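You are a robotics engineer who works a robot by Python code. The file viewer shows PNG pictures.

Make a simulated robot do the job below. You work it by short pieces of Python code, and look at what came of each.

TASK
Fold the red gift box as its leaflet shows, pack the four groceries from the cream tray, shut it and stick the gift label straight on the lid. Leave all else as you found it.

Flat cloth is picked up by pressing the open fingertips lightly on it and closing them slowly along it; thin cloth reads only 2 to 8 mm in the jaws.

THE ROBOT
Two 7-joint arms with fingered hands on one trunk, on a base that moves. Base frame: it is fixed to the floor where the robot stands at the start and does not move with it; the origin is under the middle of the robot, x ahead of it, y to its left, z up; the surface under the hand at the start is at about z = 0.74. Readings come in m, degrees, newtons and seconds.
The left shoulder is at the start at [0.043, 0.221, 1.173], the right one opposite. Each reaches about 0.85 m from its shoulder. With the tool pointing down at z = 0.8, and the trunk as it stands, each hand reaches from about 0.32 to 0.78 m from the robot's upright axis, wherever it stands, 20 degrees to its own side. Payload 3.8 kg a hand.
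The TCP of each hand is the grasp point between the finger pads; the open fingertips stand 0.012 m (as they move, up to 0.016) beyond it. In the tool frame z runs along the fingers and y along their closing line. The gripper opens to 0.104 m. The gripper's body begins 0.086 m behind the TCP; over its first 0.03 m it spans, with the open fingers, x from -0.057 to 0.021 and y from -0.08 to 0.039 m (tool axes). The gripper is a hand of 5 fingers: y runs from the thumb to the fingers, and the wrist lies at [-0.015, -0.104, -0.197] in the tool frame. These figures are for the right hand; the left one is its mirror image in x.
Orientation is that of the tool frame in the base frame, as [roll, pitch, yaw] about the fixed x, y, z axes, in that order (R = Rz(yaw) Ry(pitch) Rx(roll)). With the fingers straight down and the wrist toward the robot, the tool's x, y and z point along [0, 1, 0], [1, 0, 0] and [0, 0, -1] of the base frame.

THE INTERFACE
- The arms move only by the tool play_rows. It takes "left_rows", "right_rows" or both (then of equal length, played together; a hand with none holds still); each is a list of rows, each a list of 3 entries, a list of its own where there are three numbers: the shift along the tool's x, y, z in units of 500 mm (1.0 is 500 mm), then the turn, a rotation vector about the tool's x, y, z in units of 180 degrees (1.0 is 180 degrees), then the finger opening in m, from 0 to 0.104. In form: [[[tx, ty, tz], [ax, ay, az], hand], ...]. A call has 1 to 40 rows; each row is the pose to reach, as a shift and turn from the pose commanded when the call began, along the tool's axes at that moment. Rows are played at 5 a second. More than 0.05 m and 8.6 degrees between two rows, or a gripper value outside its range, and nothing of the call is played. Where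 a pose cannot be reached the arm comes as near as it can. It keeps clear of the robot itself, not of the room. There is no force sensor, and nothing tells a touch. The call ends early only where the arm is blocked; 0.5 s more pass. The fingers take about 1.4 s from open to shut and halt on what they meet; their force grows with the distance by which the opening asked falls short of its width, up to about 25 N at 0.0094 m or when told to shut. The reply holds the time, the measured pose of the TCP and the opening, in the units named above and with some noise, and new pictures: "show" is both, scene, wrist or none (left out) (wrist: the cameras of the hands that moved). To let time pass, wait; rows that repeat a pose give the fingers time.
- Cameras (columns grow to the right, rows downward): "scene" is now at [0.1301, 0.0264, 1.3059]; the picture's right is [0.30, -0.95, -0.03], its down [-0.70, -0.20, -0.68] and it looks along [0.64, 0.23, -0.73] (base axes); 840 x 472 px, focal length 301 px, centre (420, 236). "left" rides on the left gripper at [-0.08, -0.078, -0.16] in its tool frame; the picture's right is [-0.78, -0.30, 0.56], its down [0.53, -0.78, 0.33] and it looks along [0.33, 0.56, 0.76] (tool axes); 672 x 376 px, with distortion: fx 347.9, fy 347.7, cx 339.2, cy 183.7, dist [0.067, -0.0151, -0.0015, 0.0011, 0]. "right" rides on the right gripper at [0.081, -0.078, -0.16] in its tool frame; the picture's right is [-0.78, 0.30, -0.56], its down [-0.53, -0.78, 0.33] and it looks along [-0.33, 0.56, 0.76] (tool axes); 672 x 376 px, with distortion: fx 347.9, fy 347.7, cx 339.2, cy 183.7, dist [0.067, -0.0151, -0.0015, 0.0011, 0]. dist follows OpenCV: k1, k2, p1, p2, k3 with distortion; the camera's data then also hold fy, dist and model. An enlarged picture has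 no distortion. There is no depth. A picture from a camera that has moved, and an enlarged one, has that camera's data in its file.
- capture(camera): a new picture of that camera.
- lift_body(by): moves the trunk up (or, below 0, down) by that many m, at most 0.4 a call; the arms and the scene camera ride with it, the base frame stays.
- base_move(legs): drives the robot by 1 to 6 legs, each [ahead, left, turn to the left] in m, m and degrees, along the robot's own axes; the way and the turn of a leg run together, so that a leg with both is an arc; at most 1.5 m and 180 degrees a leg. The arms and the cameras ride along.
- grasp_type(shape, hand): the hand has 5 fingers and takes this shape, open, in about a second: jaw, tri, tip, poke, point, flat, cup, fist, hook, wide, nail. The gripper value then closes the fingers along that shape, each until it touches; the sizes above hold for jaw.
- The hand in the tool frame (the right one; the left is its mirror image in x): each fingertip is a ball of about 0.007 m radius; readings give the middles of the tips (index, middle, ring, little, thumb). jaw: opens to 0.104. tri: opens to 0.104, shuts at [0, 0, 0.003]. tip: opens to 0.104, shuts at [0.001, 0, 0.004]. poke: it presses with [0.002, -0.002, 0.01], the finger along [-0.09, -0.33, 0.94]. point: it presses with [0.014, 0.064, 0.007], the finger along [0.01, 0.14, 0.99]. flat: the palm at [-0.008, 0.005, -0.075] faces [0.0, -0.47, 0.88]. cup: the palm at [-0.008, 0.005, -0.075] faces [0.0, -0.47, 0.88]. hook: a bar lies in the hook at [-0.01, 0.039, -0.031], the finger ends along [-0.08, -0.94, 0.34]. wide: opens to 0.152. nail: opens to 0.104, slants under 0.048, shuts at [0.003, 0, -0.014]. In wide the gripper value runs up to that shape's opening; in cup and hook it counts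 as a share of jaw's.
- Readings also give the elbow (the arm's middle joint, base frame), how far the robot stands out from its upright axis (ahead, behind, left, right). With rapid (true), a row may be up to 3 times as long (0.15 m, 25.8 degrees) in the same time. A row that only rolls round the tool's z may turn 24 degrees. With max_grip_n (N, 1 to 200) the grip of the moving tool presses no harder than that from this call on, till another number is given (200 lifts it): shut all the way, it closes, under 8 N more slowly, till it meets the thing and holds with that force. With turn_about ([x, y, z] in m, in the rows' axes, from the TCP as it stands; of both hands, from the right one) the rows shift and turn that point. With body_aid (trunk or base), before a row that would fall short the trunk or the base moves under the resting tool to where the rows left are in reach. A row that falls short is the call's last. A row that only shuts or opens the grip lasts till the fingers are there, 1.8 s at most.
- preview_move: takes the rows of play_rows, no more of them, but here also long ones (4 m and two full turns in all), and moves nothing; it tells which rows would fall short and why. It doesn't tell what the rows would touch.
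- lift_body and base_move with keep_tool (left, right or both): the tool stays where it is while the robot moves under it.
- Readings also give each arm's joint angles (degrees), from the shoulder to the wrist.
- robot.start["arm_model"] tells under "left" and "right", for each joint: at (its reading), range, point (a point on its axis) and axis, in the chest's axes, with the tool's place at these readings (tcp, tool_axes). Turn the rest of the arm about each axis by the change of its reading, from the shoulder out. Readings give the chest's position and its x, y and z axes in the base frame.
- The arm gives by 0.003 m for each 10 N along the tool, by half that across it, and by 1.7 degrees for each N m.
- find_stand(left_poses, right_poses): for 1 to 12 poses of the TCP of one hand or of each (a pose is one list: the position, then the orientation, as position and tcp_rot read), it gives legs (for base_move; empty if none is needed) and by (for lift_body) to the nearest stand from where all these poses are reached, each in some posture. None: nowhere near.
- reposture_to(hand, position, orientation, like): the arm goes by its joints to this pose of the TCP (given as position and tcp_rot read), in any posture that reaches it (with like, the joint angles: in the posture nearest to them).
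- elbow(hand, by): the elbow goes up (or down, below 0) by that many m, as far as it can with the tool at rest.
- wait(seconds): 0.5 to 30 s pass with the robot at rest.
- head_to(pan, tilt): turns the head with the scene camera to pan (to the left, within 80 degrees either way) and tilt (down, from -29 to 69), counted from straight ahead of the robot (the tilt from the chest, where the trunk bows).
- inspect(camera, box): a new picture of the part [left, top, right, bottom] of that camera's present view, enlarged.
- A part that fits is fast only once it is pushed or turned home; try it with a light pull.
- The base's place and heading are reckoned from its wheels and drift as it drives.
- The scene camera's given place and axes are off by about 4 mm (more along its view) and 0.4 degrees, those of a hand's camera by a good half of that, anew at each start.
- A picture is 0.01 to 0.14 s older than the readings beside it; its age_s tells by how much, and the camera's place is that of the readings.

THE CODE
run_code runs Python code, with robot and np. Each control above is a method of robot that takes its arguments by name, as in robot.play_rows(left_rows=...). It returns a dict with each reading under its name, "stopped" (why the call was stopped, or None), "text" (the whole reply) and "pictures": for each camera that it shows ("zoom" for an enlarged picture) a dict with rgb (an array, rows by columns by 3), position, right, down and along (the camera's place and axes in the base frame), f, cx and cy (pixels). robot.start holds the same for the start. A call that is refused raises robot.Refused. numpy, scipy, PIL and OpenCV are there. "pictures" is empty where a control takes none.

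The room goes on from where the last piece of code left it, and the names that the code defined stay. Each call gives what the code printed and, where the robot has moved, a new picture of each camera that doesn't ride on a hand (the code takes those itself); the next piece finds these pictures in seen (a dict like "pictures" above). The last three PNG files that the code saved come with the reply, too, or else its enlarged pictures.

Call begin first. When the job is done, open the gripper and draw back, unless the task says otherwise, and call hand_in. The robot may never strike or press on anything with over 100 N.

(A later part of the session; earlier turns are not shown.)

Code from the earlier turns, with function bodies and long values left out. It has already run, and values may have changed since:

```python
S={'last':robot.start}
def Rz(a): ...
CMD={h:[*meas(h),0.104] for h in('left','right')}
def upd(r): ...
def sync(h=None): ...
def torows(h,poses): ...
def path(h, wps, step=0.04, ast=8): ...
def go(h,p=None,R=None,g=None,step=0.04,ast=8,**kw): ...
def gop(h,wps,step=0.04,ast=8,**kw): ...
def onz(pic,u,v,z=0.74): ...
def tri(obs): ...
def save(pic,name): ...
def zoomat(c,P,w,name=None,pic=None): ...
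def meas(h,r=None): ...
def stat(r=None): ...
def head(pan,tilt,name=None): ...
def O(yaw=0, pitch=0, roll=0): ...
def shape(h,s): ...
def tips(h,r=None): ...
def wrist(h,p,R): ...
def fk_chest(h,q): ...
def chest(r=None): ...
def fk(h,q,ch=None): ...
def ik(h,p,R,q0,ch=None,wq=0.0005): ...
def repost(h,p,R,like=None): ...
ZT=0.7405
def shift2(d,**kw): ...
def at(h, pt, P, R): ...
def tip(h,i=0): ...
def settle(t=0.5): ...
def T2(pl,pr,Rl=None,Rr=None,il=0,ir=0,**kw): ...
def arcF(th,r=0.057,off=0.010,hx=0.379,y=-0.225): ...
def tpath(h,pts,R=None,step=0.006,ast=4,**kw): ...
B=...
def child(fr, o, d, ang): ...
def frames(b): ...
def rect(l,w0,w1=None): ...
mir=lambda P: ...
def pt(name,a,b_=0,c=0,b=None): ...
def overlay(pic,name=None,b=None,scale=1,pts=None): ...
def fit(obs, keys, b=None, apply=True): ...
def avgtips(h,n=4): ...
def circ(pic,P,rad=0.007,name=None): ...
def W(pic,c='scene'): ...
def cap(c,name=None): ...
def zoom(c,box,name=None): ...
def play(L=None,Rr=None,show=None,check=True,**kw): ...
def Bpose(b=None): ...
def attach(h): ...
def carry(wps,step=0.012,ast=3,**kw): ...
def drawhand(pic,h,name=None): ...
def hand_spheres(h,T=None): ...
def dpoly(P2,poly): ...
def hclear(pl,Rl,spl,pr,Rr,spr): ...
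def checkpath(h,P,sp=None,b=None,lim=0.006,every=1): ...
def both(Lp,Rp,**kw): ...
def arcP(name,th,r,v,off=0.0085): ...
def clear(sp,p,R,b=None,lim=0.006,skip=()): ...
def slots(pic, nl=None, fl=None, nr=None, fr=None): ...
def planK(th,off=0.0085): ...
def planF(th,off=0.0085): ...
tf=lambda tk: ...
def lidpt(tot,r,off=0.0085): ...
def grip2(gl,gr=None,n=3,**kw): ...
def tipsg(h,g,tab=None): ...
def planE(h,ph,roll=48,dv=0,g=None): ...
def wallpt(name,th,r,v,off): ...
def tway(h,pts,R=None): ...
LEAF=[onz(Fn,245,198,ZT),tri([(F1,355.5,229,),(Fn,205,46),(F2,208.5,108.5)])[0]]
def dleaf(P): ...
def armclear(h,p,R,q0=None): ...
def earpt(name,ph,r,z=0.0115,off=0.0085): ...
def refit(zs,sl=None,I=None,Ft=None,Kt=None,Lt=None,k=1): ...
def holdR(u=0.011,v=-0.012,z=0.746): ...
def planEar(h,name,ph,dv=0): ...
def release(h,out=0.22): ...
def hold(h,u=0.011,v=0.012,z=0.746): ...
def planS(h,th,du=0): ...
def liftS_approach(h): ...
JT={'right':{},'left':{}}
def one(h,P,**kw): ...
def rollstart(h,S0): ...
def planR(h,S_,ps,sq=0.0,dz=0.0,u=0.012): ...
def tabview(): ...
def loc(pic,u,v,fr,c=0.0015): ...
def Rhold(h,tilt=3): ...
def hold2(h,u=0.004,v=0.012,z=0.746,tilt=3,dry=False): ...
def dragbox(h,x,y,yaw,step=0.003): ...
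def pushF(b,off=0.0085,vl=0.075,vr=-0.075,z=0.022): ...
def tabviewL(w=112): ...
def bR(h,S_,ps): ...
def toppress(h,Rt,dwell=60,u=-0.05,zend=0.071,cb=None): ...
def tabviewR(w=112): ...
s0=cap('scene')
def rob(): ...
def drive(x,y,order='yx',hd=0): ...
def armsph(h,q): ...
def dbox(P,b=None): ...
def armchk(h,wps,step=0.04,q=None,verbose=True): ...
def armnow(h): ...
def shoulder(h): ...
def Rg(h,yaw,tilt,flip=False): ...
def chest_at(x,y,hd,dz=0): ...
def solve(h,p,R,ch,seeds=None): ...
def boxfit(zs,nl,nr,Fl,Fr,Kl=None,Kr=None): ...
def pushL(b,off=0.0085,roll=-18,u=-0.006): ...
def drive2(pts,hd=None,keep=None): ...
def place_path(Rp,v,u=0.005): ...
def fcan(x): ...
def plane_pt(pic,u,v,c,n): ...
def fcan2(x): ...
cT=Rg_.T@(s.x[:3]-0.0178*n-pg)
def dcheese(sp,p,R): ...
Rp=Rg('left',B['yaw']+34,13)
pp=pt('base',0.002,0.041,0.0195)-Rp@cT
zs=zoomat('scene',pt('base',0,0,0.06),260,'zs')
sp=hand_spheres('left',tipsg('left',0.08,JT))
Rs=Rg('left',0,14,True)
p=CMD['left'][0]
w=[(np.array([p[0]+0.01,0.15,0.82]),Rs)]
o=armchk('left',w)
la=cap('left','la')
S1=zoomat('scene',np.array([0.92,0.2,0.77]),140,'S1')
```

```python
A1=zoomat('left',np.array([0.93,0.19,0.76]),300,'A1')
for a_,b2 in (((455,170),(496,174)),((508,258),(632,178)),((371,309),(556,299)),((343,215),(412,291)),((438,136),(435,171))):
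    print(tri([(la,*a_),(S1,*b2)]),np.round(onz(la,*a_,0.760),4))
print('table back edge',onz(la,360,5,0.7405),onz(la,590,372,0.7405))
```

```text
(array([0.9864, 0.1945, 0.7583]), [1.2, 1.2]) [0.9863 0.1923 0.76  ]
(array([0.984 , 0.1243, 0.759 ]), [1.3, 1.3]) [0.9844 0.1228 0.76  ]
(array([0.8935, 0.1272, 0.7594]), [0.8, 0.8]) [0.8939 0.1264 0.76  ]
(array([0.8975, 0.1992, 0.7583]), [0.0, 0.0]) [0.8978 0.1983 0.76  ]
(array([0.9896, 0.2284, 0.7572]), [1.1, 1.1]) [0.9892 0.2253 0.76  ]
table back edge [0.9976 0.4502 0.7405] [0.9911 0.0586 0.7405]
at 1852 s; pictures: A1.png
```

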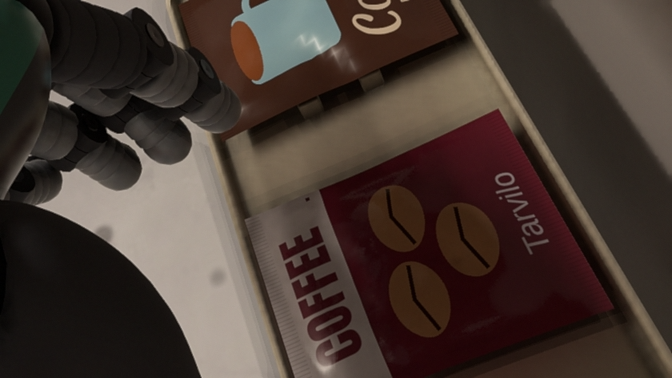

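```python
sc=cap('scene'); print(LEAF, onz(sc,182,162,1.009))
Lc=onz(sc,182,162,1.009); dL=(Lc-LEAF[1])*[1,1,0]; LEAF=[np.array(LEAF[0])+dL,np.array(LEAF[1])+dL]; armnow('left')
Rs=Rg('left',-2.5,14,True); ps=np.array([0.944,0.1605,0.762])
w=[(ps+[0,0,0.035],Rs,0.084)]; o=armchk('left',w+[(ps,)]); gop('left',w,step=0.012); settle(); sync('left')
go('left',ps+[0,0,0.014],Rs,step=0.007); settle(); print(np.round(tips('left'),4)); la=cap('left','la');  S1=zoomat('scene',np.array([0.92,0.17,0.77]),140,'S1')
```

```text
[array([0.464 , 0.2216, 0.7405]), array([0.6042, 0.216 , 1.0089])] [0.6174 0.2003 1.009 ]
leaf arm 43 hand 217  box arm 162 hand 305
ikerr 0.0  leaf arm 53 hand 228  box arm 124 hand 322 q [ 65.  42. -23.  43.   6. -82.  98.] elb [0.55 0.06 0.95]
[[0.9512 0.2085 0.7738]
 [0.9347 0.2084 0.77  ]
 [0.9187 0.2107 0.7689]
 [0.9006 0.2107 0.7818]
 [0.941  0.1098 0.7722]]
at 1856 s; pictures: scene, la.png, S1.png
```

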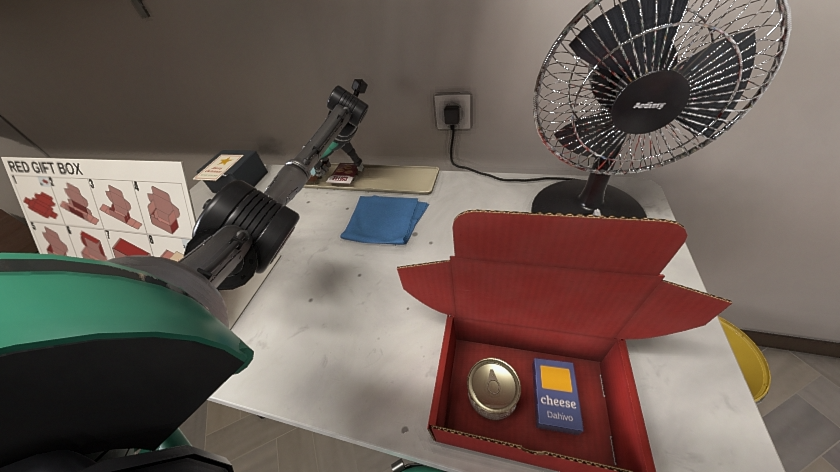

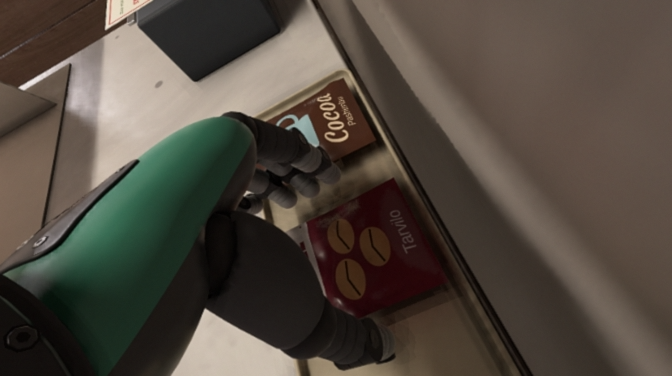

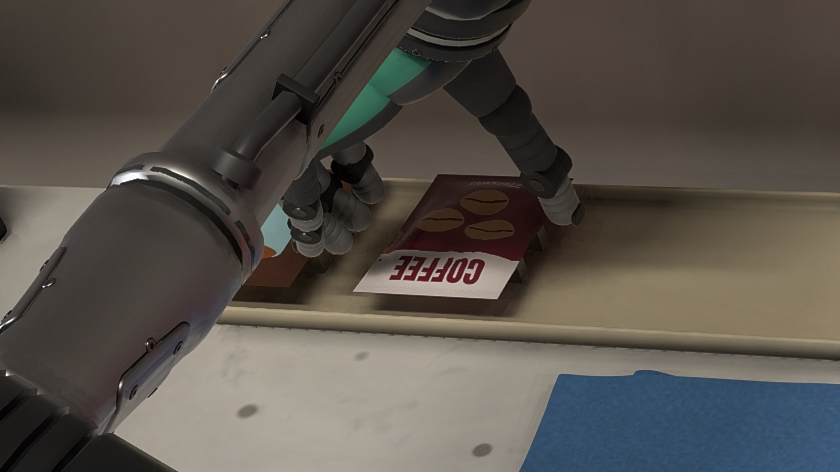

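```python
go('left',ps,Rs,step=0.005); settle(); print(np.round(tips('left'),4))
one('left',[(ps,Rs,g) for g in (0.078,0.072,0.066,0.05)],max_grip_n=6); settle(1)
print(S['last']['left_grip_width'],np.round(tips('left'),4)); la=cap('left','la0')
go('left',ps+[0,0,0.02],step=0.004); settle(); print(S['last']['left_grip_width'])
la=cap('left','la');  S1=zoomat('scene',np.array([0.92,0.17,0.77]),140,'S1')
```

```text
[[0.9515 0.2082 0.7606]
 [0.935  0.2081 0.7568]
 [0.919  0.2105 0.7557]
 [0.9008 0.2106 0.7686]
 [0.9411 0.1096 0.759 ]]
0.06 [[0.951  0.1983 0.7606]
 [0.9349 0.1971 0.7563]
 [0.9182 0.1975 0.7557]
 [0.899  0.1975 0.7647]
 [0.9416 0.1227 0.7601]]
0.0596
at 1863 s; pictures: scene, la0.png, la.png, S1.png
```

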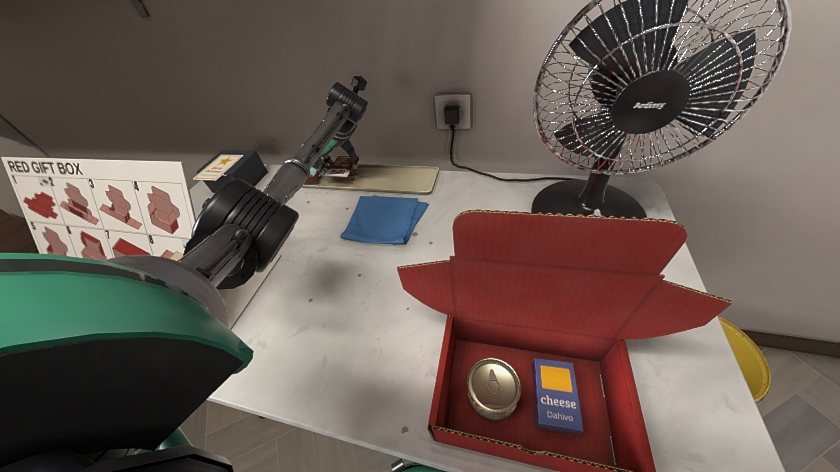

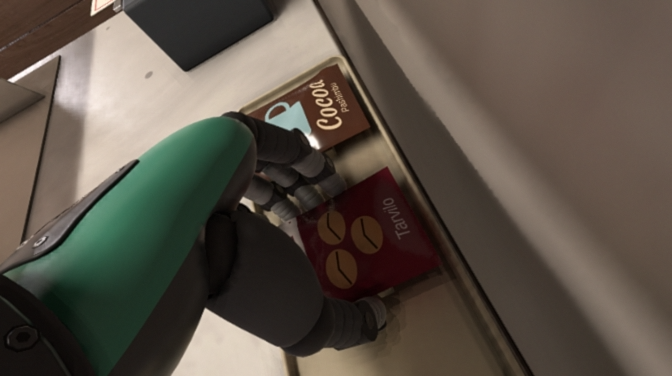

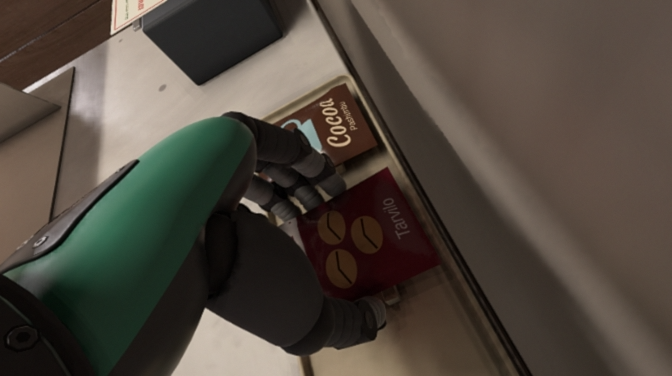

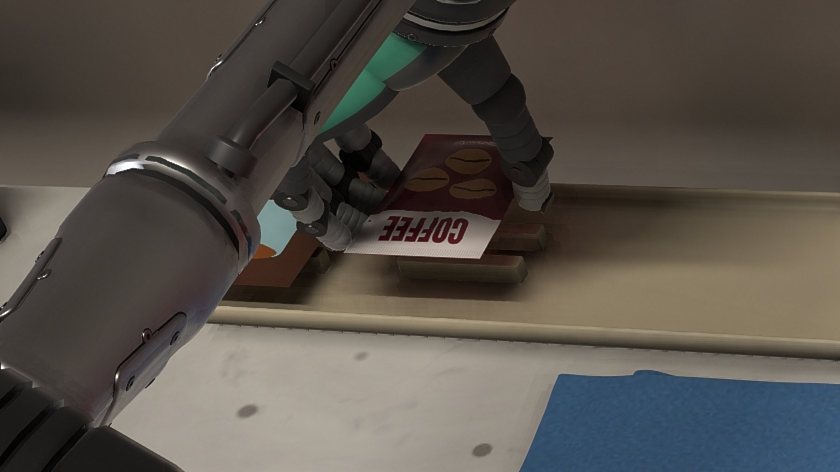

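```python
go('left',ps+[-0.01,-0.01,0.045],step=0.008); gop('left',[(np.array([0.91,0.075,0.83]),Rs)],step=0.012); settle(); armnow('left'); print(S['last']['left_grip_width'])
drive2([(-0.10,-0.22)]); armnow('left'); head(14,42); stat()
zs=zoomat('scene',pt('base',0,0,0.06),260,'zs'); overlay(zs,'ov'); la=cap('left','la')
```

```text
leaf arm 65 hand 259  box arm 131 hand 279
0.0596
robot [ -0.101  -0.224 -21.3  ]
leaf arm 182 hand 98  box arm 101 hand 93
left [0.6603 0.0718 0.8301] [-14.1  -0.3  87.1] g 0.0586 err mm [-0.1  0.   0.1] ang 0.0 J [59.6, 43.4, -21.7, 69.9, 6.8, -104.1, 102.6] elb [0.29 0.07 0.94]
right [-0.1669 -0.6015  0.5505] [  0.1 -10.1 -16. ] g 0.0428 err mm [-0.1  0.  -0.1] ang 0.1 J [-61.1, -1.2, 32.8, 107.7, 118.6, -37.0, -109.6] elb [-0.37 -0.37  0.97]
t 1870.9 stopped None chest [-0.064 -0.236  1.08 ]
at 1871 s; pictures: scene, zs.png, ov.png, la.png
```

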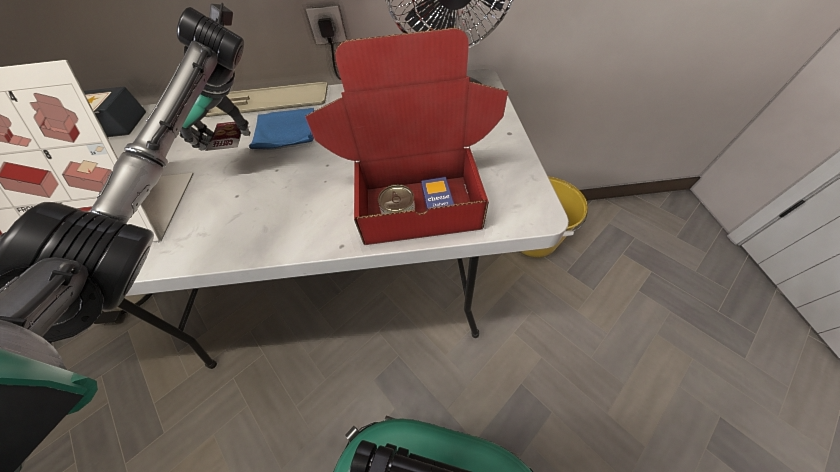

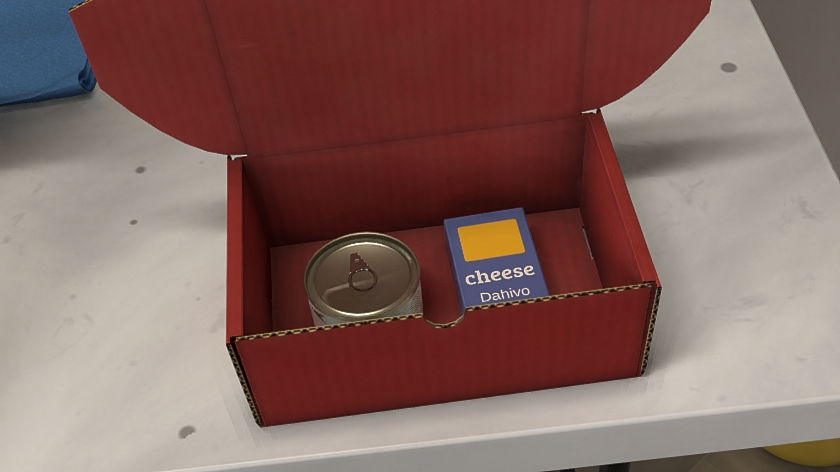

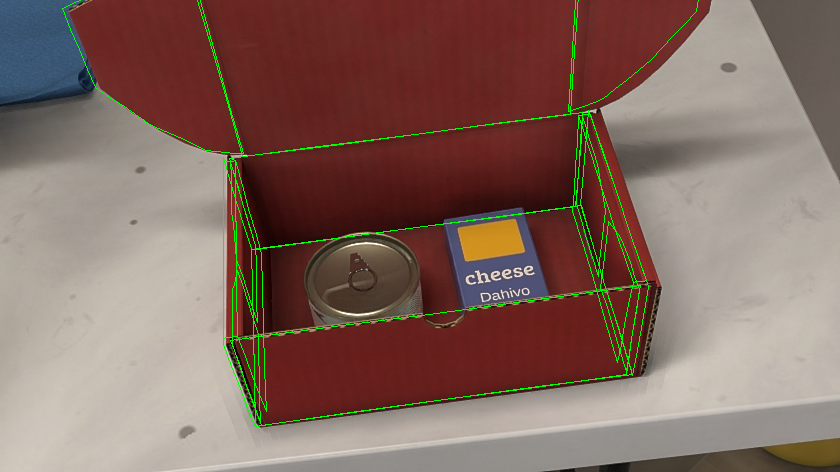

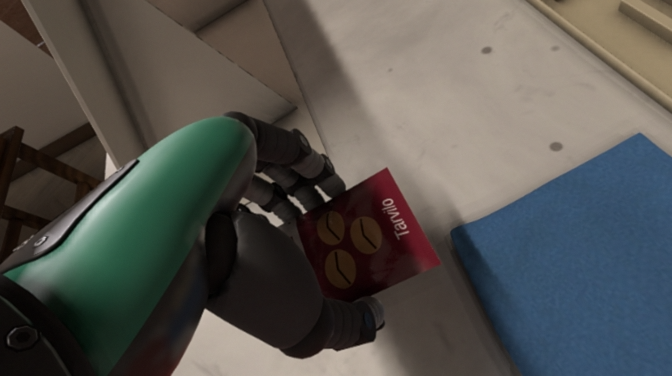

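```python
boxfit(zs,(261,427),(645,376),(235,339),(655,284),(246,155),(583,113))
loc_=lambda P:(P-pt('base',0,0,0))@Rz(B['yaw'])
print('can',loc_(onz(zs,362,276,0.779)),'cheese',[np.round(loc_(onz(zs,*uv,0.7685)),4) for uv in ((444,218),(523,208))])
canc=loc_(onz(zs,362,276,0.779))[:2]
def dcan(sp,p,R):
    Q=loc_(p+sp[:,:3]@R.T); dr=np.maximum(np.linalg.norm(Q[:,:2]-canc,axis=1)-0.0342,0); dz=np.maximum(Q[:,2]-0.0375,0)
    return round(1000*(np.hypot(dr,dz)-sp[:,3]).min())
spl=hand_spheres('left'); Tn=np.array(S['last']['left_fingertips']); To=Tn+np.array([[0,0.004,0]]*4+[[0,-0.009,0]]); spo=hand_spheres('left',To)
sT=np.array([0.004,0,0.002]); nT=Rs.T@np.array([0,0,1.0])
for yaw,tilt in ((5,0),(12,-3),(15,-5)):
  for v,z in ((-0.036,0.043),(-0.041,0.041),(-0.041,0.044)):
    R=Rg('left',B['yaw']+yaw,tilt); p=pt('base',0.006,v,z)-R@sT
    print(yaw,tilt,v,z,'can',dcan(spl,p,R),dcan(spo,p,R),clear(spo,p,R,lim=0.006,skip=('FL','KL','SL','FR','KR','SR')),np.round(R@nT,2))
```

```text
{'x': 0.4635, 'y': -0.2965, 'yaw': -0.5406} resid mm [1.5 2.4 2.5 2.6 3.1 2.1]
can [0.0001 0.042  0.037 ] cheese [array([ 0.0487, -0.0113,  0.0265]), array([ 0.0485, -0.0603,  0.0265])]
5 0 -0.036 0.043 can 1 -3 [] [-0.24 -0.02  0.97]
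5 0 -0.041 0.041 can 5 -3 ['PR:middle 4', 'IR:middle 2'] [-0.24 -0.02  0.97]
5 0 -0.041 0.044 can 6 -1 ['PR:middle 4', 'IR:middle 2'] [-0.24 -0.02  0.97]
12 -3 -0.036 0.043 can 3 -2 ['K:little 6', 'lid:little 4'] [-0.19 -0.04  0.98]
12 -3 -0.041 0.041 can 7 -1 ['K:little 6', 'lid:little 4', 'PR:index 5', 'IR:index 3'] [-0.19 -0.04  0.98]
12 -3 -0.041 0.044 can 8 1 ['K:little 6', 'lid:little 4', 'PR:index 5', 'IR:index 3'] [-0.19 -0.04  0.98]
15 -5 -0.036 0.043 can 4 -2 ['K:little 3', 'lid:little 1'] [-0.15 -0.04  0.99]
15 -5 -0.041 0.041 can 8 0 ['K:little 3', 'lid:little 1', 'PR:index 5', 'IR:index 3'] [-0.15 -0.04  0.99]
15 -5 -0.041 0.044 can 9 2 ['K:little 3', 'lid:little 1', 'PR:index 5', 'IR:index 3'] [-0.15 -0.04  0.99]
at 1871 s; pictures: none, as the robot has not moved
```

```python
Rp=Rg('left',B['yaw']+12,-3); pp=pt('base',0.004,-0.040,0.0415)-Rp@sT
w=[(np.array([0.55,0.06,0.84]),Rs),(np.array([0.47,0.04,0.85]),O(45,8)),(np.array([0.43,-0.02,0.86]),O(-10,8)),(np.array([0.42,-0.10,0.865]),O(-55,0)),(pt('base',-0.03,0.06,0.125),Rp),(pp+[-0.012,0.004,0.08],Rp)]
o=armchk('left',w); print(robot.preview_move(left_rows=torows('left',path('left',w)))['text'][:100])
assert o[:,4:].min()>12
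gop('left',w,step=0.022,ast=5); settle(); sync('left'); stat(); armnow('left')
la=cap('left','la'); overlay(la,'ov')
```

```text
ikerr 0.0  leaf arm 192 hand 80  box arm 50 hand 19 q [-40. 142.  41. 101. 137. -30. -28.] elb [0.31 0.04 1.2 ]
every row is in reach
left fingertips at the last pose, as now bent (base frame): [[0.531, -0.249, 0
left [ 0.4512 -0.3334  0.864 ] [ -2.8  -0.2 -78.4] g 0.0579 err mm [0. 0. 0.] ang 0.0 J [-35.6, 146.7, 33.4, 101.0, -28.4, 25.5, 142.0] elb [0.3  0.02 1.22]
right [-0.167  -0.6016  0.5505] [  0.1 -10.1 -16. ] g 0.0428 err mm [-0.1 -0.1 -0.1] ang 0.1 J [-61.1, -1.2, 32.7, 107.6, 118.6, -37.0, -109.6] elb [-0.37 -0.37  0.97]
t 1882.1 stopped None chest [-0.063 -0.236  1.081]
leaf arm 353 hand 403  box arm 50 hand 19
at 1882 s; pictures: scene, la.png, ov.png
```

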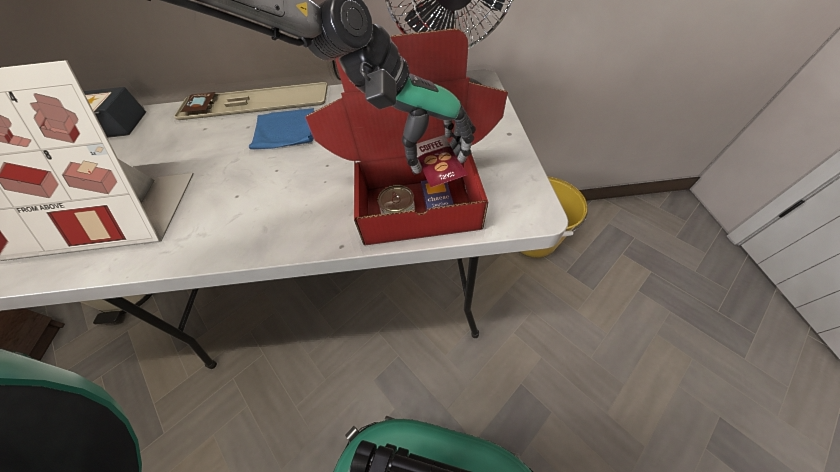

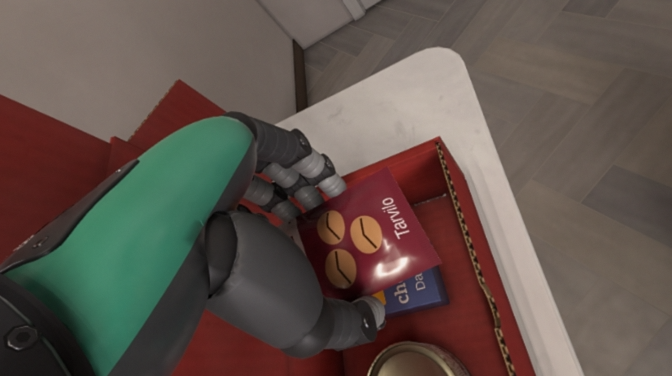

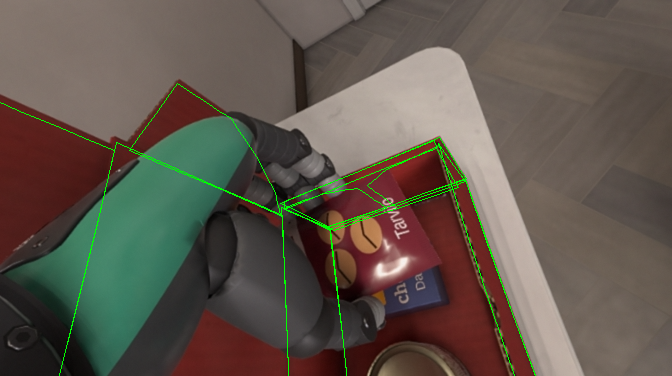

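```python
gop('left',[(pp+[0,0.001,0.035],Rp),(pp,)],step=0.009); settle(); stat()
p=CMD['left'][0]; one('left',[(p,Rp,g) for g in (0.06,0.066,0.072)]); settle(); print(S['last']['left_grip_width']); la0=cap('left','la0')
go('left',pp+[0,0.001,0.025],step=0.005); go('left',pp+[-0.012,0.004,0.085],step=0.015); gop('left',[(pt('base',-0.04,0.13,0.135),Rg('left',30,10),0.084)],step=0.025); settle()
la=cap('left','la'); zs=zoomat('scene',pt('base',0,0,0.06),260,'zs'); stat()
```

```text
left [ 0.4632 -0.3374  0.7857] [ -3.1  -0.1 -78.4] g 0.0579 err mm [-0.1 -0.1 -0. ] ang 0.2 J [-49.9, 146.8, 37.2, 95.0, -34.2, 20.8, 140.4] elb [0.32 0.   1.17]
right [-0.167  -0.6016  0.5505] [  0.1 -10.1 -16. ] g 0.0428 err mm [-0.1 -0.1 -0.1] ang 0.1 J [-61.0, -1.1, 32.7, 107.4, 118.6, -37.0, -109.7] elb [-0.37 -0.37  0.97]
t 1885.0 stopped None chest [-0.064 -0.238  1.082]
0.0725
left [ 0.4267 -0.1656  0.8786] [ 10.    0.2 -60.3] g 0.0838 err mm [2.  0.5 1.6] ang 0.3 J [1.5, 147.3, -5.2, 131.9, -54.5, 4.5, 169.9] elb [0.18 0.07 1.31]
right [-0.1671 -0.6016  0.5505] [  0.1 -10.1 -16. ] g 0.0428 err mm [-0.2 -0.  -0.1] ang 0.1 J [-61.1, -1.2, 32.7, 107.7, 118.6, -37.0, -109.6] elb [-0.37 -0.37  0.97]
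t 1893.0 stopped None chest [-0.064 -0.237  1.081]
at 1893 s; pictures: scene, la0.png, la.png, zs.png
```

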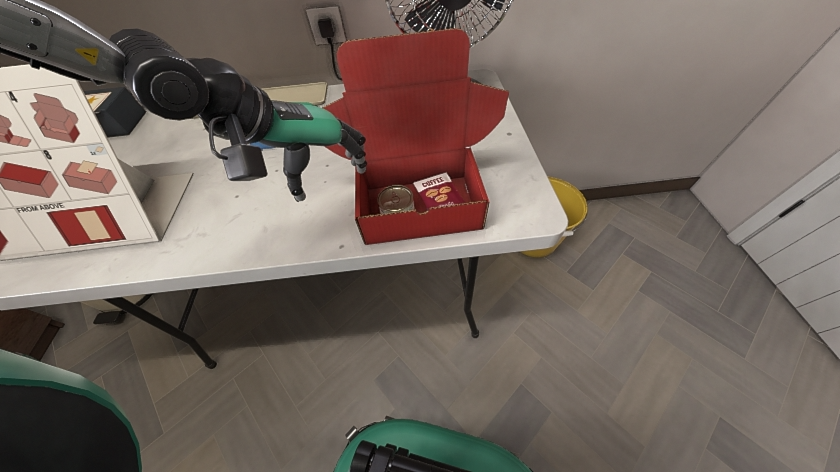

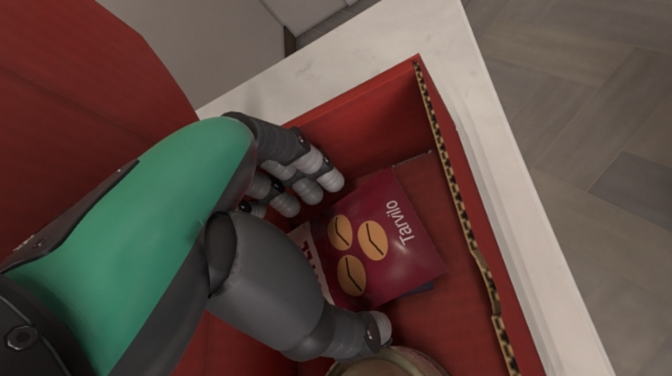

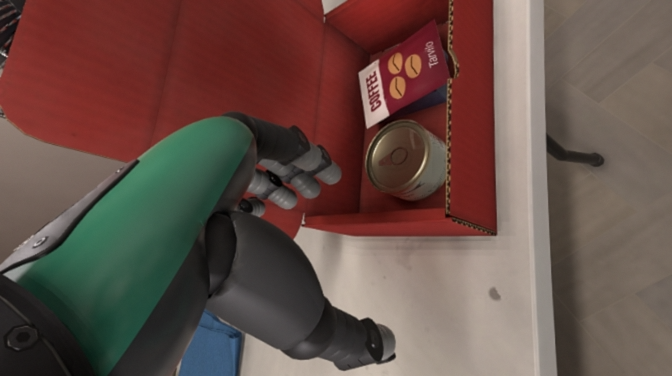

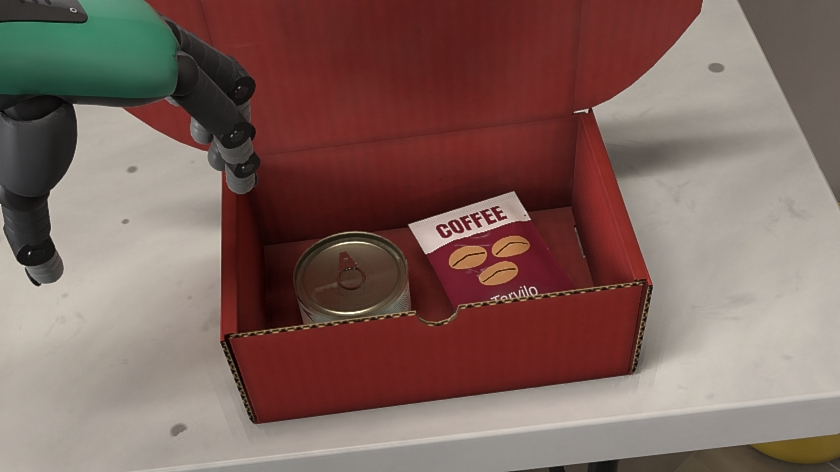

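```python
w=[(np.array([0.44,-0.04,0.87]),Rg('left',30,10))]
print(robot.preview_move(left_rows=torows('left',path('left',w)))['text'][:300])
gop('left',w,step=0.02); settle(); stat()
rr=upd(robot.elbow(hand='left',by=-0.4)); print(rr['text'][:200]); settle(); stat()
```

```text
every row is in reach
left fingertips at the last pose, as now bent (base frame): [[0.468, 0.031, 0.867], [0.48, 0.043, 0.87], [0.492, 0.053, 0.876], [0.498, 0.063, 0.893], [0.403, 0.106, 0.869]]
left [ 0.4414 -0.0412  0.8721] [ 10.    0.2 -60.3] g 0.0839 err mm [ 1.4 -1.2  2.1] ang 0.3 J [29.0, 124.7, -34.0, 127.1, -53.7, 22.9, 141.5] elb [0.13 0.19 1.23]
right [-0.167  -0.6015  0.5505] [  0.1 -10.1 -16. ] g 0.0428 err mm [-0.2  0.  -0.1] ang 0.1 J [-61.1, -1.2, 32.7, 107.7, 118.6, -37.0, -109.6] elb [-0.37 -0.37  0.97]
t 1895.3 stopped None chest [-0.064 -0.237  1.081]
clock: 1898.7
left_position: [0.4376, 0.0701, 0.8702]
left_tcp_rot: [-179.7, -9.9, 44.0]
left_grip_width: 0.0839
left_shape: jaw
left_fingertips: [[-0.006, 0.049, 0.0038], [0.0111, 0.0485, 0.0041], [0
left [ 0.4399 -0.0409  0.872 ] [  9.9   0.2 -60.3] g 0.0839 err mm [-0.1 -0.9  2. ] ang 0.3 J [148.9, 110.7, -128.2, 127.2, -95.0, 65.2, 157.9] elb [0.11 0.23 1.  ]
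right [-0.1669 -0.6015  0.5505] [  0.1 -10.  -16. ] g 0.0428 err mm [-0.1  0.  -0.1] ang 0.0 J [-61.6, -0.7, 32.4, 107.9, 119.6, -36.5, -110.1] elb [-0.37 -0.37  0.97]
t 1899.2 stopped None chest [-0.064 -0.237  1.08 ]
at 1899 s; pictures: scene
```

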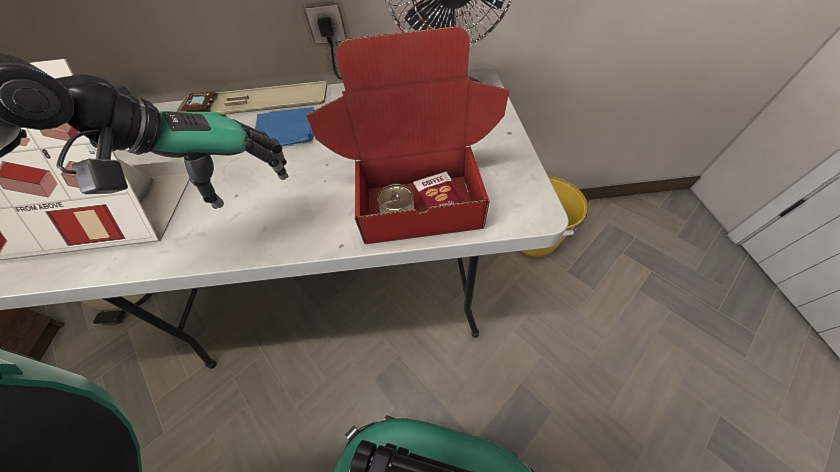

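```python
def simjoint(h,q0,q1,n=25):
    sp=hand_spheres(h); out=[]
    for t in np.linspace(0,1,n):
        q=np.array(q0)*(1-t)+np.array(q1)*t; p,R,pts,_=fk(h,q); A=np.vstack([armsph(h,q),np.c_[p+sp[:,:3]@R.T,sp[:,3]]])
        on=A[:,0]+A[:,3]>0.371
        out.append([*p,(dleaf(A[:,:3])-A[:,3]).min(),(dbox(A[:,:3])-A[:,3]).min(),(A[on,2]-A[on,3]-ZT).min() if on.any() else 1])
    out=np.array(out); print('tool range',np.round(out[:,:3].min(0),2),np.round(out[:,:3].max(0),2),'leaf/box/table',np.round(out[:,3:].min(0),3))
    return out
q0=S['last']['left_joint angles']
for p1,R1 in ((np.array([0.44,-0.02,0.88]),O(-30,10)),(np.array([0.42,0.0,0.90]),O(-60,10)),(np.array([0.46,0.03,0.88]),O(10,15))):
    q1,e,a=ik('left',p1,R1,[20,50,-10,125,40,-65,20],wq=0.002); print(q1.round(),e); simjoint('left',q0,q1)
```

```text
[ -2.  37.  41. 135.  59. -85.  -4.] 0.009477233157054123
tool range [ 0.43 -0.32  0.87] [ 0.55 -0.02  1.2 ] leaf/box/table [0.202 0.041 0.12 ]
[   7.   38.   46.  122.   83. -100.  -34.] 0.00999489323895499
tool range [ 0.42 -0.27  0.87] [ 0.58 -0.    1.25] leaf/box/table [0.197 0.043 0.12 ]
[ -3.  33.  34. 141.  21. -88.  29.] 0.006230492155356458
tool range [ 0.4  -0.34  0.87] [0.54 0.03 1.21] leaf/box/table [0.13  0.037 0.117]
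at 1899 s; pictures: none, as the robot has not moved
```

```python
a1=head(80,45); a2=head(-80,45); save(np.vstack([a1['rgb'],a2['rgb']]),'m'); head(14,42)
```

```text
at 1906 s; pictures: scene, m.png
```

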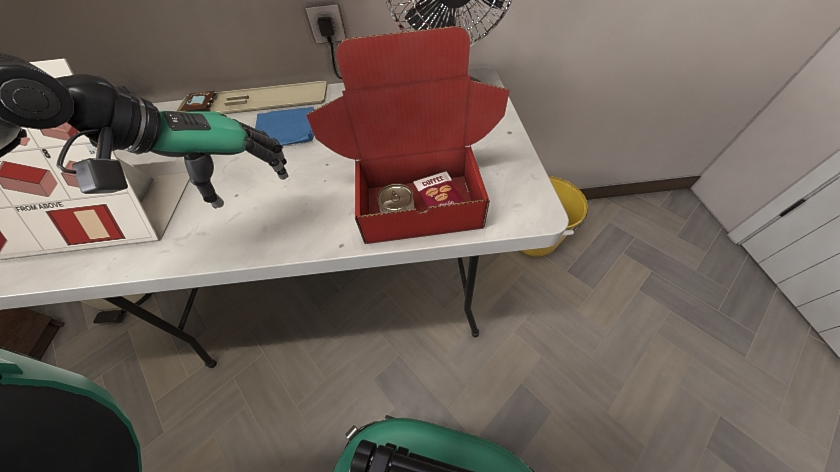

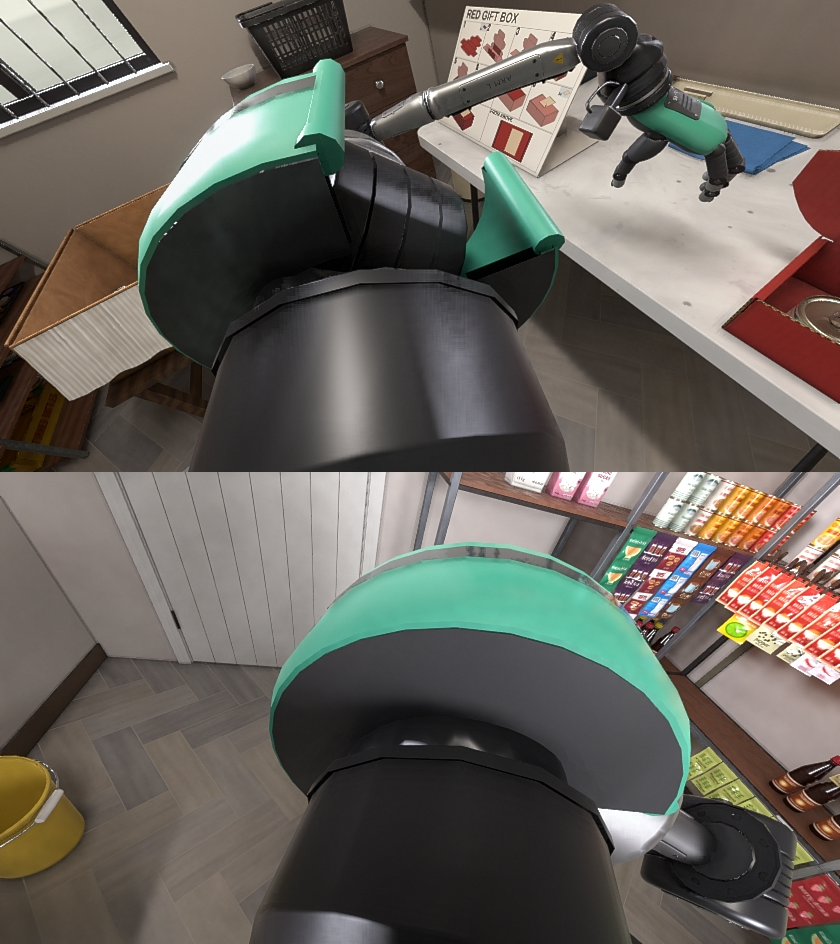

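```python
for uv,z in (((632,915-472),0),((690,760-472),0.2),((690,760-472),0.1),((790,880-472),0.2),((790,780-472),0.55),((790,780-472),0.7),((104,650-472),0),((275,668-472),0)): print(uv,z,np.round(onz(a2,*uv,z),2))
for uv,z in (((20,440),0.1),((105,400),0.0),((60,400),0.5)): print(uv,z,np.round(onz(a1,*uv,z),2))
print(rob(),S['last']['stands out'])
```

```text
(632, 443) 0 [-1.19 -0.33  0.  ]
(690, 288) 0.2 [-1.87 -0.89  0.2 ]
(690, 288) 0.1 [-2.06 -0.94  0.1 ]
(790, 408) 0.2 [-1.85 -0.32  0.2 ]
(790, 308) 0.55 [-1.65 -0.59  0.55]
(790, 308) 0.7 [-1.28 -0.54  0.7 ]
(104, 178) 0 [ 1.01 -1.75  0.  ]
(275, 196) 0 [ 0.25 -1.68  0.  ]
(20, 440) 0.1 [-1.56  1.06  0.1 ]
(105, 400) 0.0 [-1.31  1.11  0.  ]
(60, 400) 0.5 [-0.89  0.67  0.5 ]
[ -0.1009  -0.224  -21.3   ] [0.507, 0.374, 0.572, 0.454]
at 1906 s; pictures: none, as the robot has not moved
```

```python
drive2([(-0.25,-0.22)])
p1=np.array([0.33,0.03,0.87]); R1=O(10,12)
q1,e,a=ik('left',p1,R1,[20,45,-10,130,20,-75,40],wq=0.002); print(q1.round(),e); simjoint('left',S['last']['left_joint angles'],q1)
try:
    repost('left',p1,R1,like=q1)
except Exception as ex: print('ERR',ex)
settle(); sync(); stat()
```

```text
robot [ -0.246  -0.215 -21.4  ]
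[  1.  38.  30. 135.  23. -89.  32.] 0.006323814787013487
tool range [ 0.28 -0.32  0.87] [0.42 0.03 1.2 ] leaf/box/table [0.2   0.129 0.129]
left [0.3293 0.0312 0.8705] [  0.1 -11.8  10. ] g 0.0839 err mm [0. 0. 0.] ang 0.0 J [-6.9, 47.6, 32.6, 135.3, 28.0, -84.8, 41.2] elb [-0.05  0.18  0.89]
right [-0.3196 -0.5989  0.5511] [  0.1 -10.1 -16. ] g 0.0428 err mm [0. 0. 0.] ang 0.0 J [-61.7, -0.7, 32.4, 108.0, 119.7, -36.5, -110.1] elb [-0.52 -0.36  0.97]
t 1915.1 stopped None chest [-0.214 -0.233  1.079]
at 1915 s; pictures: scene
```

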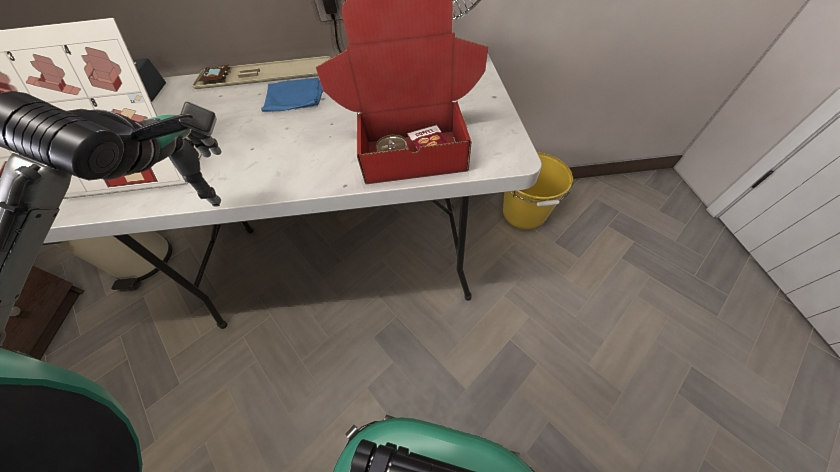

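```python
Rs=Rg('left',-2,15,True)
for s_ in ((0.16,-0.22,-21.4),(0.16,-0.25,-25),(0.165,-0.24,-21.4)): print(s_,solve('left',np.array([0.947,0.263,0.762]),Rs,chest_at(*s_)))
w=[(np.array([0.36,0.06,0.85]),O(45,8)),(np.array([0.42,0.07,0.84]),Rs),(np.array([0.51,0.07,0.83]),Rs)]
o=armchk('left',w); assert o[:,4:].min()>25
gop('left',w,step=0.025,ast=7); settle(); stat()
drive2([(0.08,-0.23)]); armnow('left')
```

```text
(0.16, -0.22, -21.4) (array([ 72.,  48., -26.,  26.,  11., -68.,  90.]), np.float64(0.0), np.float64(0.0), 'd 0.618', 'elb', array([0.56, 0.08, 0.99]), 'leaf 61 box 152')
(0.16, -0.25, -25) (array([ 76.,  52., -29.,  16.,  15., -61.,  86.]), np.float64(0.1), np.float64(0.0), 'd 0.622', 'elb', array([0.58, 0.04, 1.  ]), 'leaf 95 box 123')
(0.165, -0.24, -21.4) (array([ 74.,  49., -28.,  22.,  12., -65.,  88.]), np.float64(0.0), np.float64(0.0), 'd 0.620', 'elb', array([0.57, 0.06, 0.99]), 'leaf 77 box 138')
ikerr 0.0  leaf arm 242 hand 74  box arm 128 hand 113 q [  56.   25.    4.   70.  -22. -102.   88.] elb [0.14 0.   0.9 ]
left [0.5106 0.0687 0.8295] [-15.2   0.1  87.7] g 0.0839 err mm [ 0.6 -1.3 -0.5] ang 0.4 J [60.8, 45.0, -25.1, 70.6, 10.0, -104.1, 106.0] elb [0.14 0.08 0.95]
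right [-0.3196 -0.5989  0.5511] [  0.1 -10.1 -16. ] g 0.0428 err mm [0. 0. 0.] ang 0.0 J [-61.7, -0.7, 32.4, 108.0, 119.7, -36.5, -110.1] elb [-0.52 -0.36  0.97]
t 1919.5 stopped None chest [-0.214 -0.233  1.079]
robot [  0.072  -0.236 -21.7  ]
leaf arm 103 hand 221  box arm 127 hand 210
at 1923 s; pictures: scene
```

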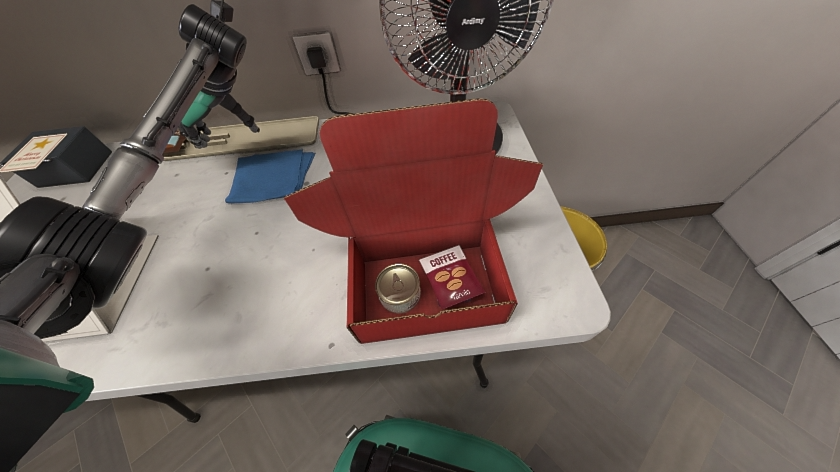

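```python
w=[(np.array([0.835,0.225,0.81]),Rs)]; o=armchk('left',w); assert o[:,4:].min()>20
gop('left',w,step=0.015); settle(); armnow('left'); stat()
drive2([(0.13,-0.225)]); armnow('left'); head(36,36); sc=cap('scene','sc')
```

```text
ikerr 0.0  leaf arm 39 hand 113  box arm 147 hand 221 q [ 53.  58. -17.  59.  18. -86.  95.] elb [0.44 0.12 0.96]
leaf arm 38 hand 112  box arm 209 hand 297
left [0.8347 0.2239 0.8084] [-15.    0.2  87.7] g 0.0839 err mm [-0.3 -1.1 -1.6] ang 0.3 J [52.4, 58.3, -16.9, 59.6, 18.1, -85.9, 95.6] elb [0.43 0.12 0.96]
right [ 0.0079 -0.614   0.5528] [  0.1 -10.1 -16.4] g 0.0428 err mm [0. 0. 0.] ang 0.0 J [-61.6, -0.6, 32.4, 107.9, 119.7, -36.5, -110.1] elb [-0.19 -0.38  0.97]
t 1927.0 stopped None chest [ 0.113 -0.249  1.08 ]
robot [  0.139  -0.224 -21.8  ]
leaf arm 27 hand 160  box arm 195 hand 344
at 1930 s; pictures: scene, sc.png
```

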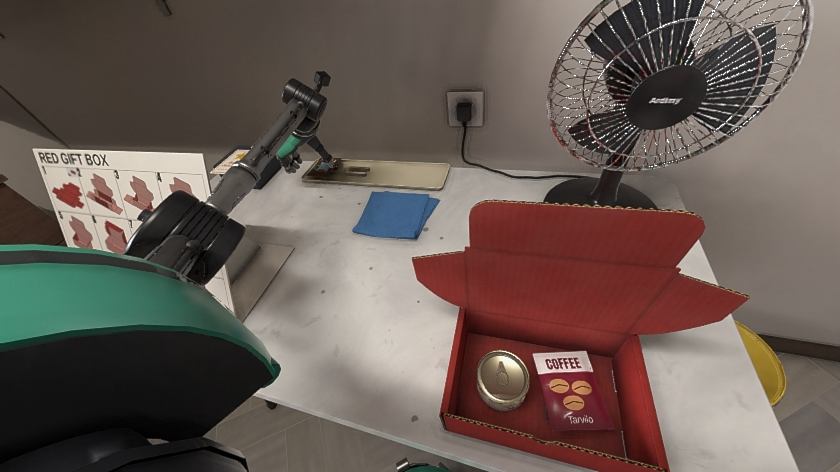

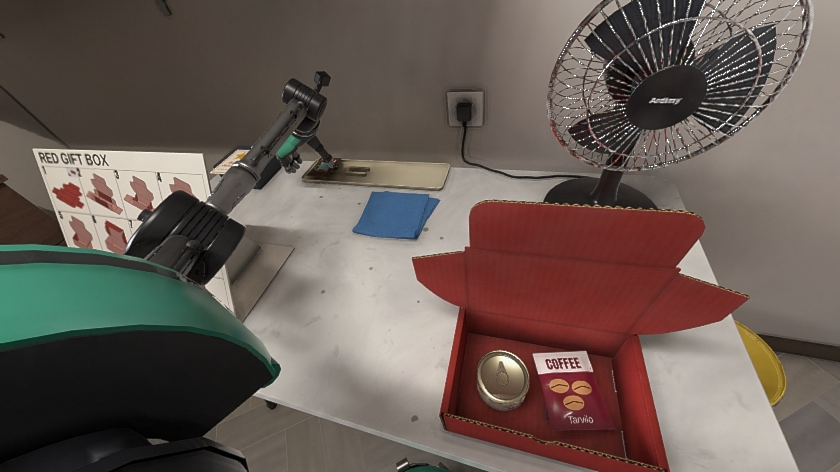

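```python
print(LEAF[1],onz(sc,202,154,1.009),onz(sc,400,440,0.7405))
rr=upd(robot.elbow(hand='left',by=-0.025)); settle(); stat(); armnow('left')
la=cap('left','la'); S1=zoomat('scene',np.array([0.92,0.24,0.77]),140,'S1')
```

```text
[0.6174 0.2003 1.0089] [0.6198 0.1953 1.009 ] [ 0.3711 -0.1343  0.7405]
left [0.8925 0.2357 0.8076] [-15.    0.2  87.6] g 0.0839 err mm [ 0.8 -0.3 -1.2] ang 0.0 J [50.4, 52.1, -4.8, 59.7, 7.7, -87.2, 90.0] elb [0.5  0.12 0.94]
right [ 0.0659 -0.6032  0.5508] [  0.  -10.1 -16.5] g 0.0428 err mm [0. 0. 0.] ang 0.2 J [-61.7, -0.7, 32.4, 108.0, 119.7, -36.5, -110.1] elb [-0.13 -0.37  0.97]
t 1931.8 stopped None chest [ 0.17  -0.237  1.079]
leaf arm 38 hand 161  box arm 184 hand 344
at 1932 s; pictures: scene, la.png, S1.png
```

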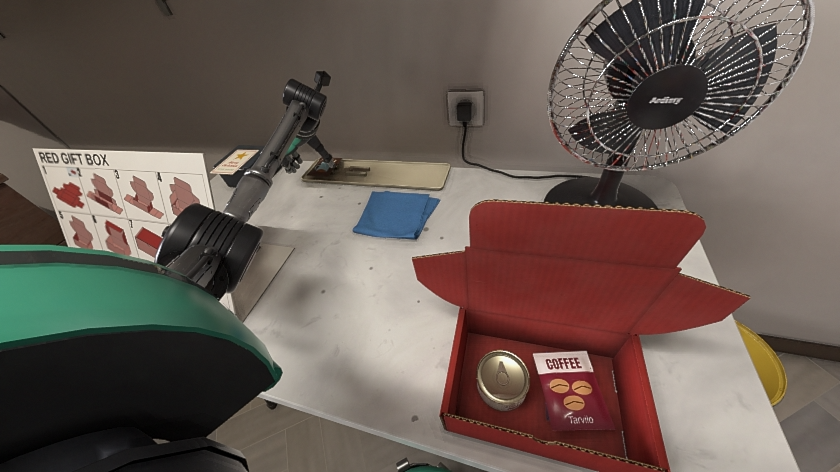

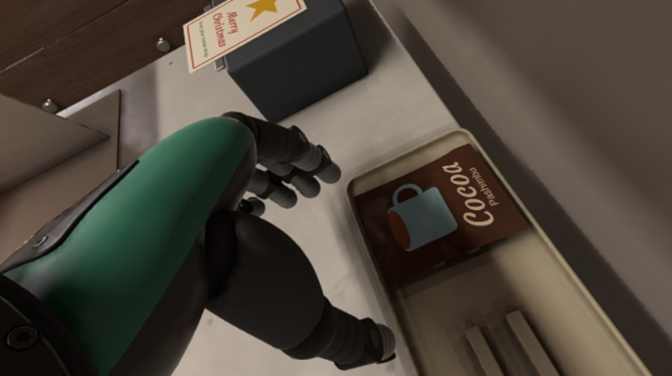

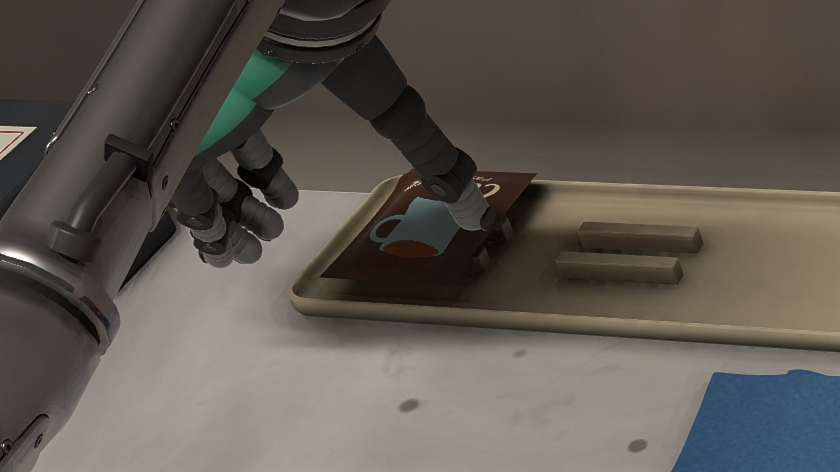

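```python
C=np.array([onz(la,*uv,0.7595) for uv in ((469,143),(530,228),(397,288),(354,197))]); print(np.round(C,4),C.mean(0))
print(tri([(la,530,228),(S1,537,173)]),tri([(la,354,197),(S1,321,277)]))
print([np.round(onz(la,*uv,0.75),4) for uv in ((455,131),(410,153),(360,177))])
LA=zoom('left',[170,0,390,124],'LA'); LS=zoomat('scene',np.array([0.86,0.53,0.80]),140,'LS')
dL=np.array([0.002,-0.005,0]); LEAF=[LEAF[0]+dL,LEAF[1]+dL]
```

```text
[[0.9944 0.2857 0.7595]
 [0.9916 0.2154 0.7595]
 [0.9054 0.2164 0.7595]
 [0.9046 0.2894 0.7595]] [0.949  0.2517 0.7595]
(array([0.9915, 0.216 , 0.7588]), [0.6, 0.6]) (array([0.9045, 0.2898, 0.7587]), [0.0, 0.0])
[array([0.9946, 0.3063, 0.75  ]), array([0.9576, 0.3074, 0.75  ]), array([0.9146, 0.309 , 0.75  ])]
at 1932 s; pictures: LA.png, LS.png
```

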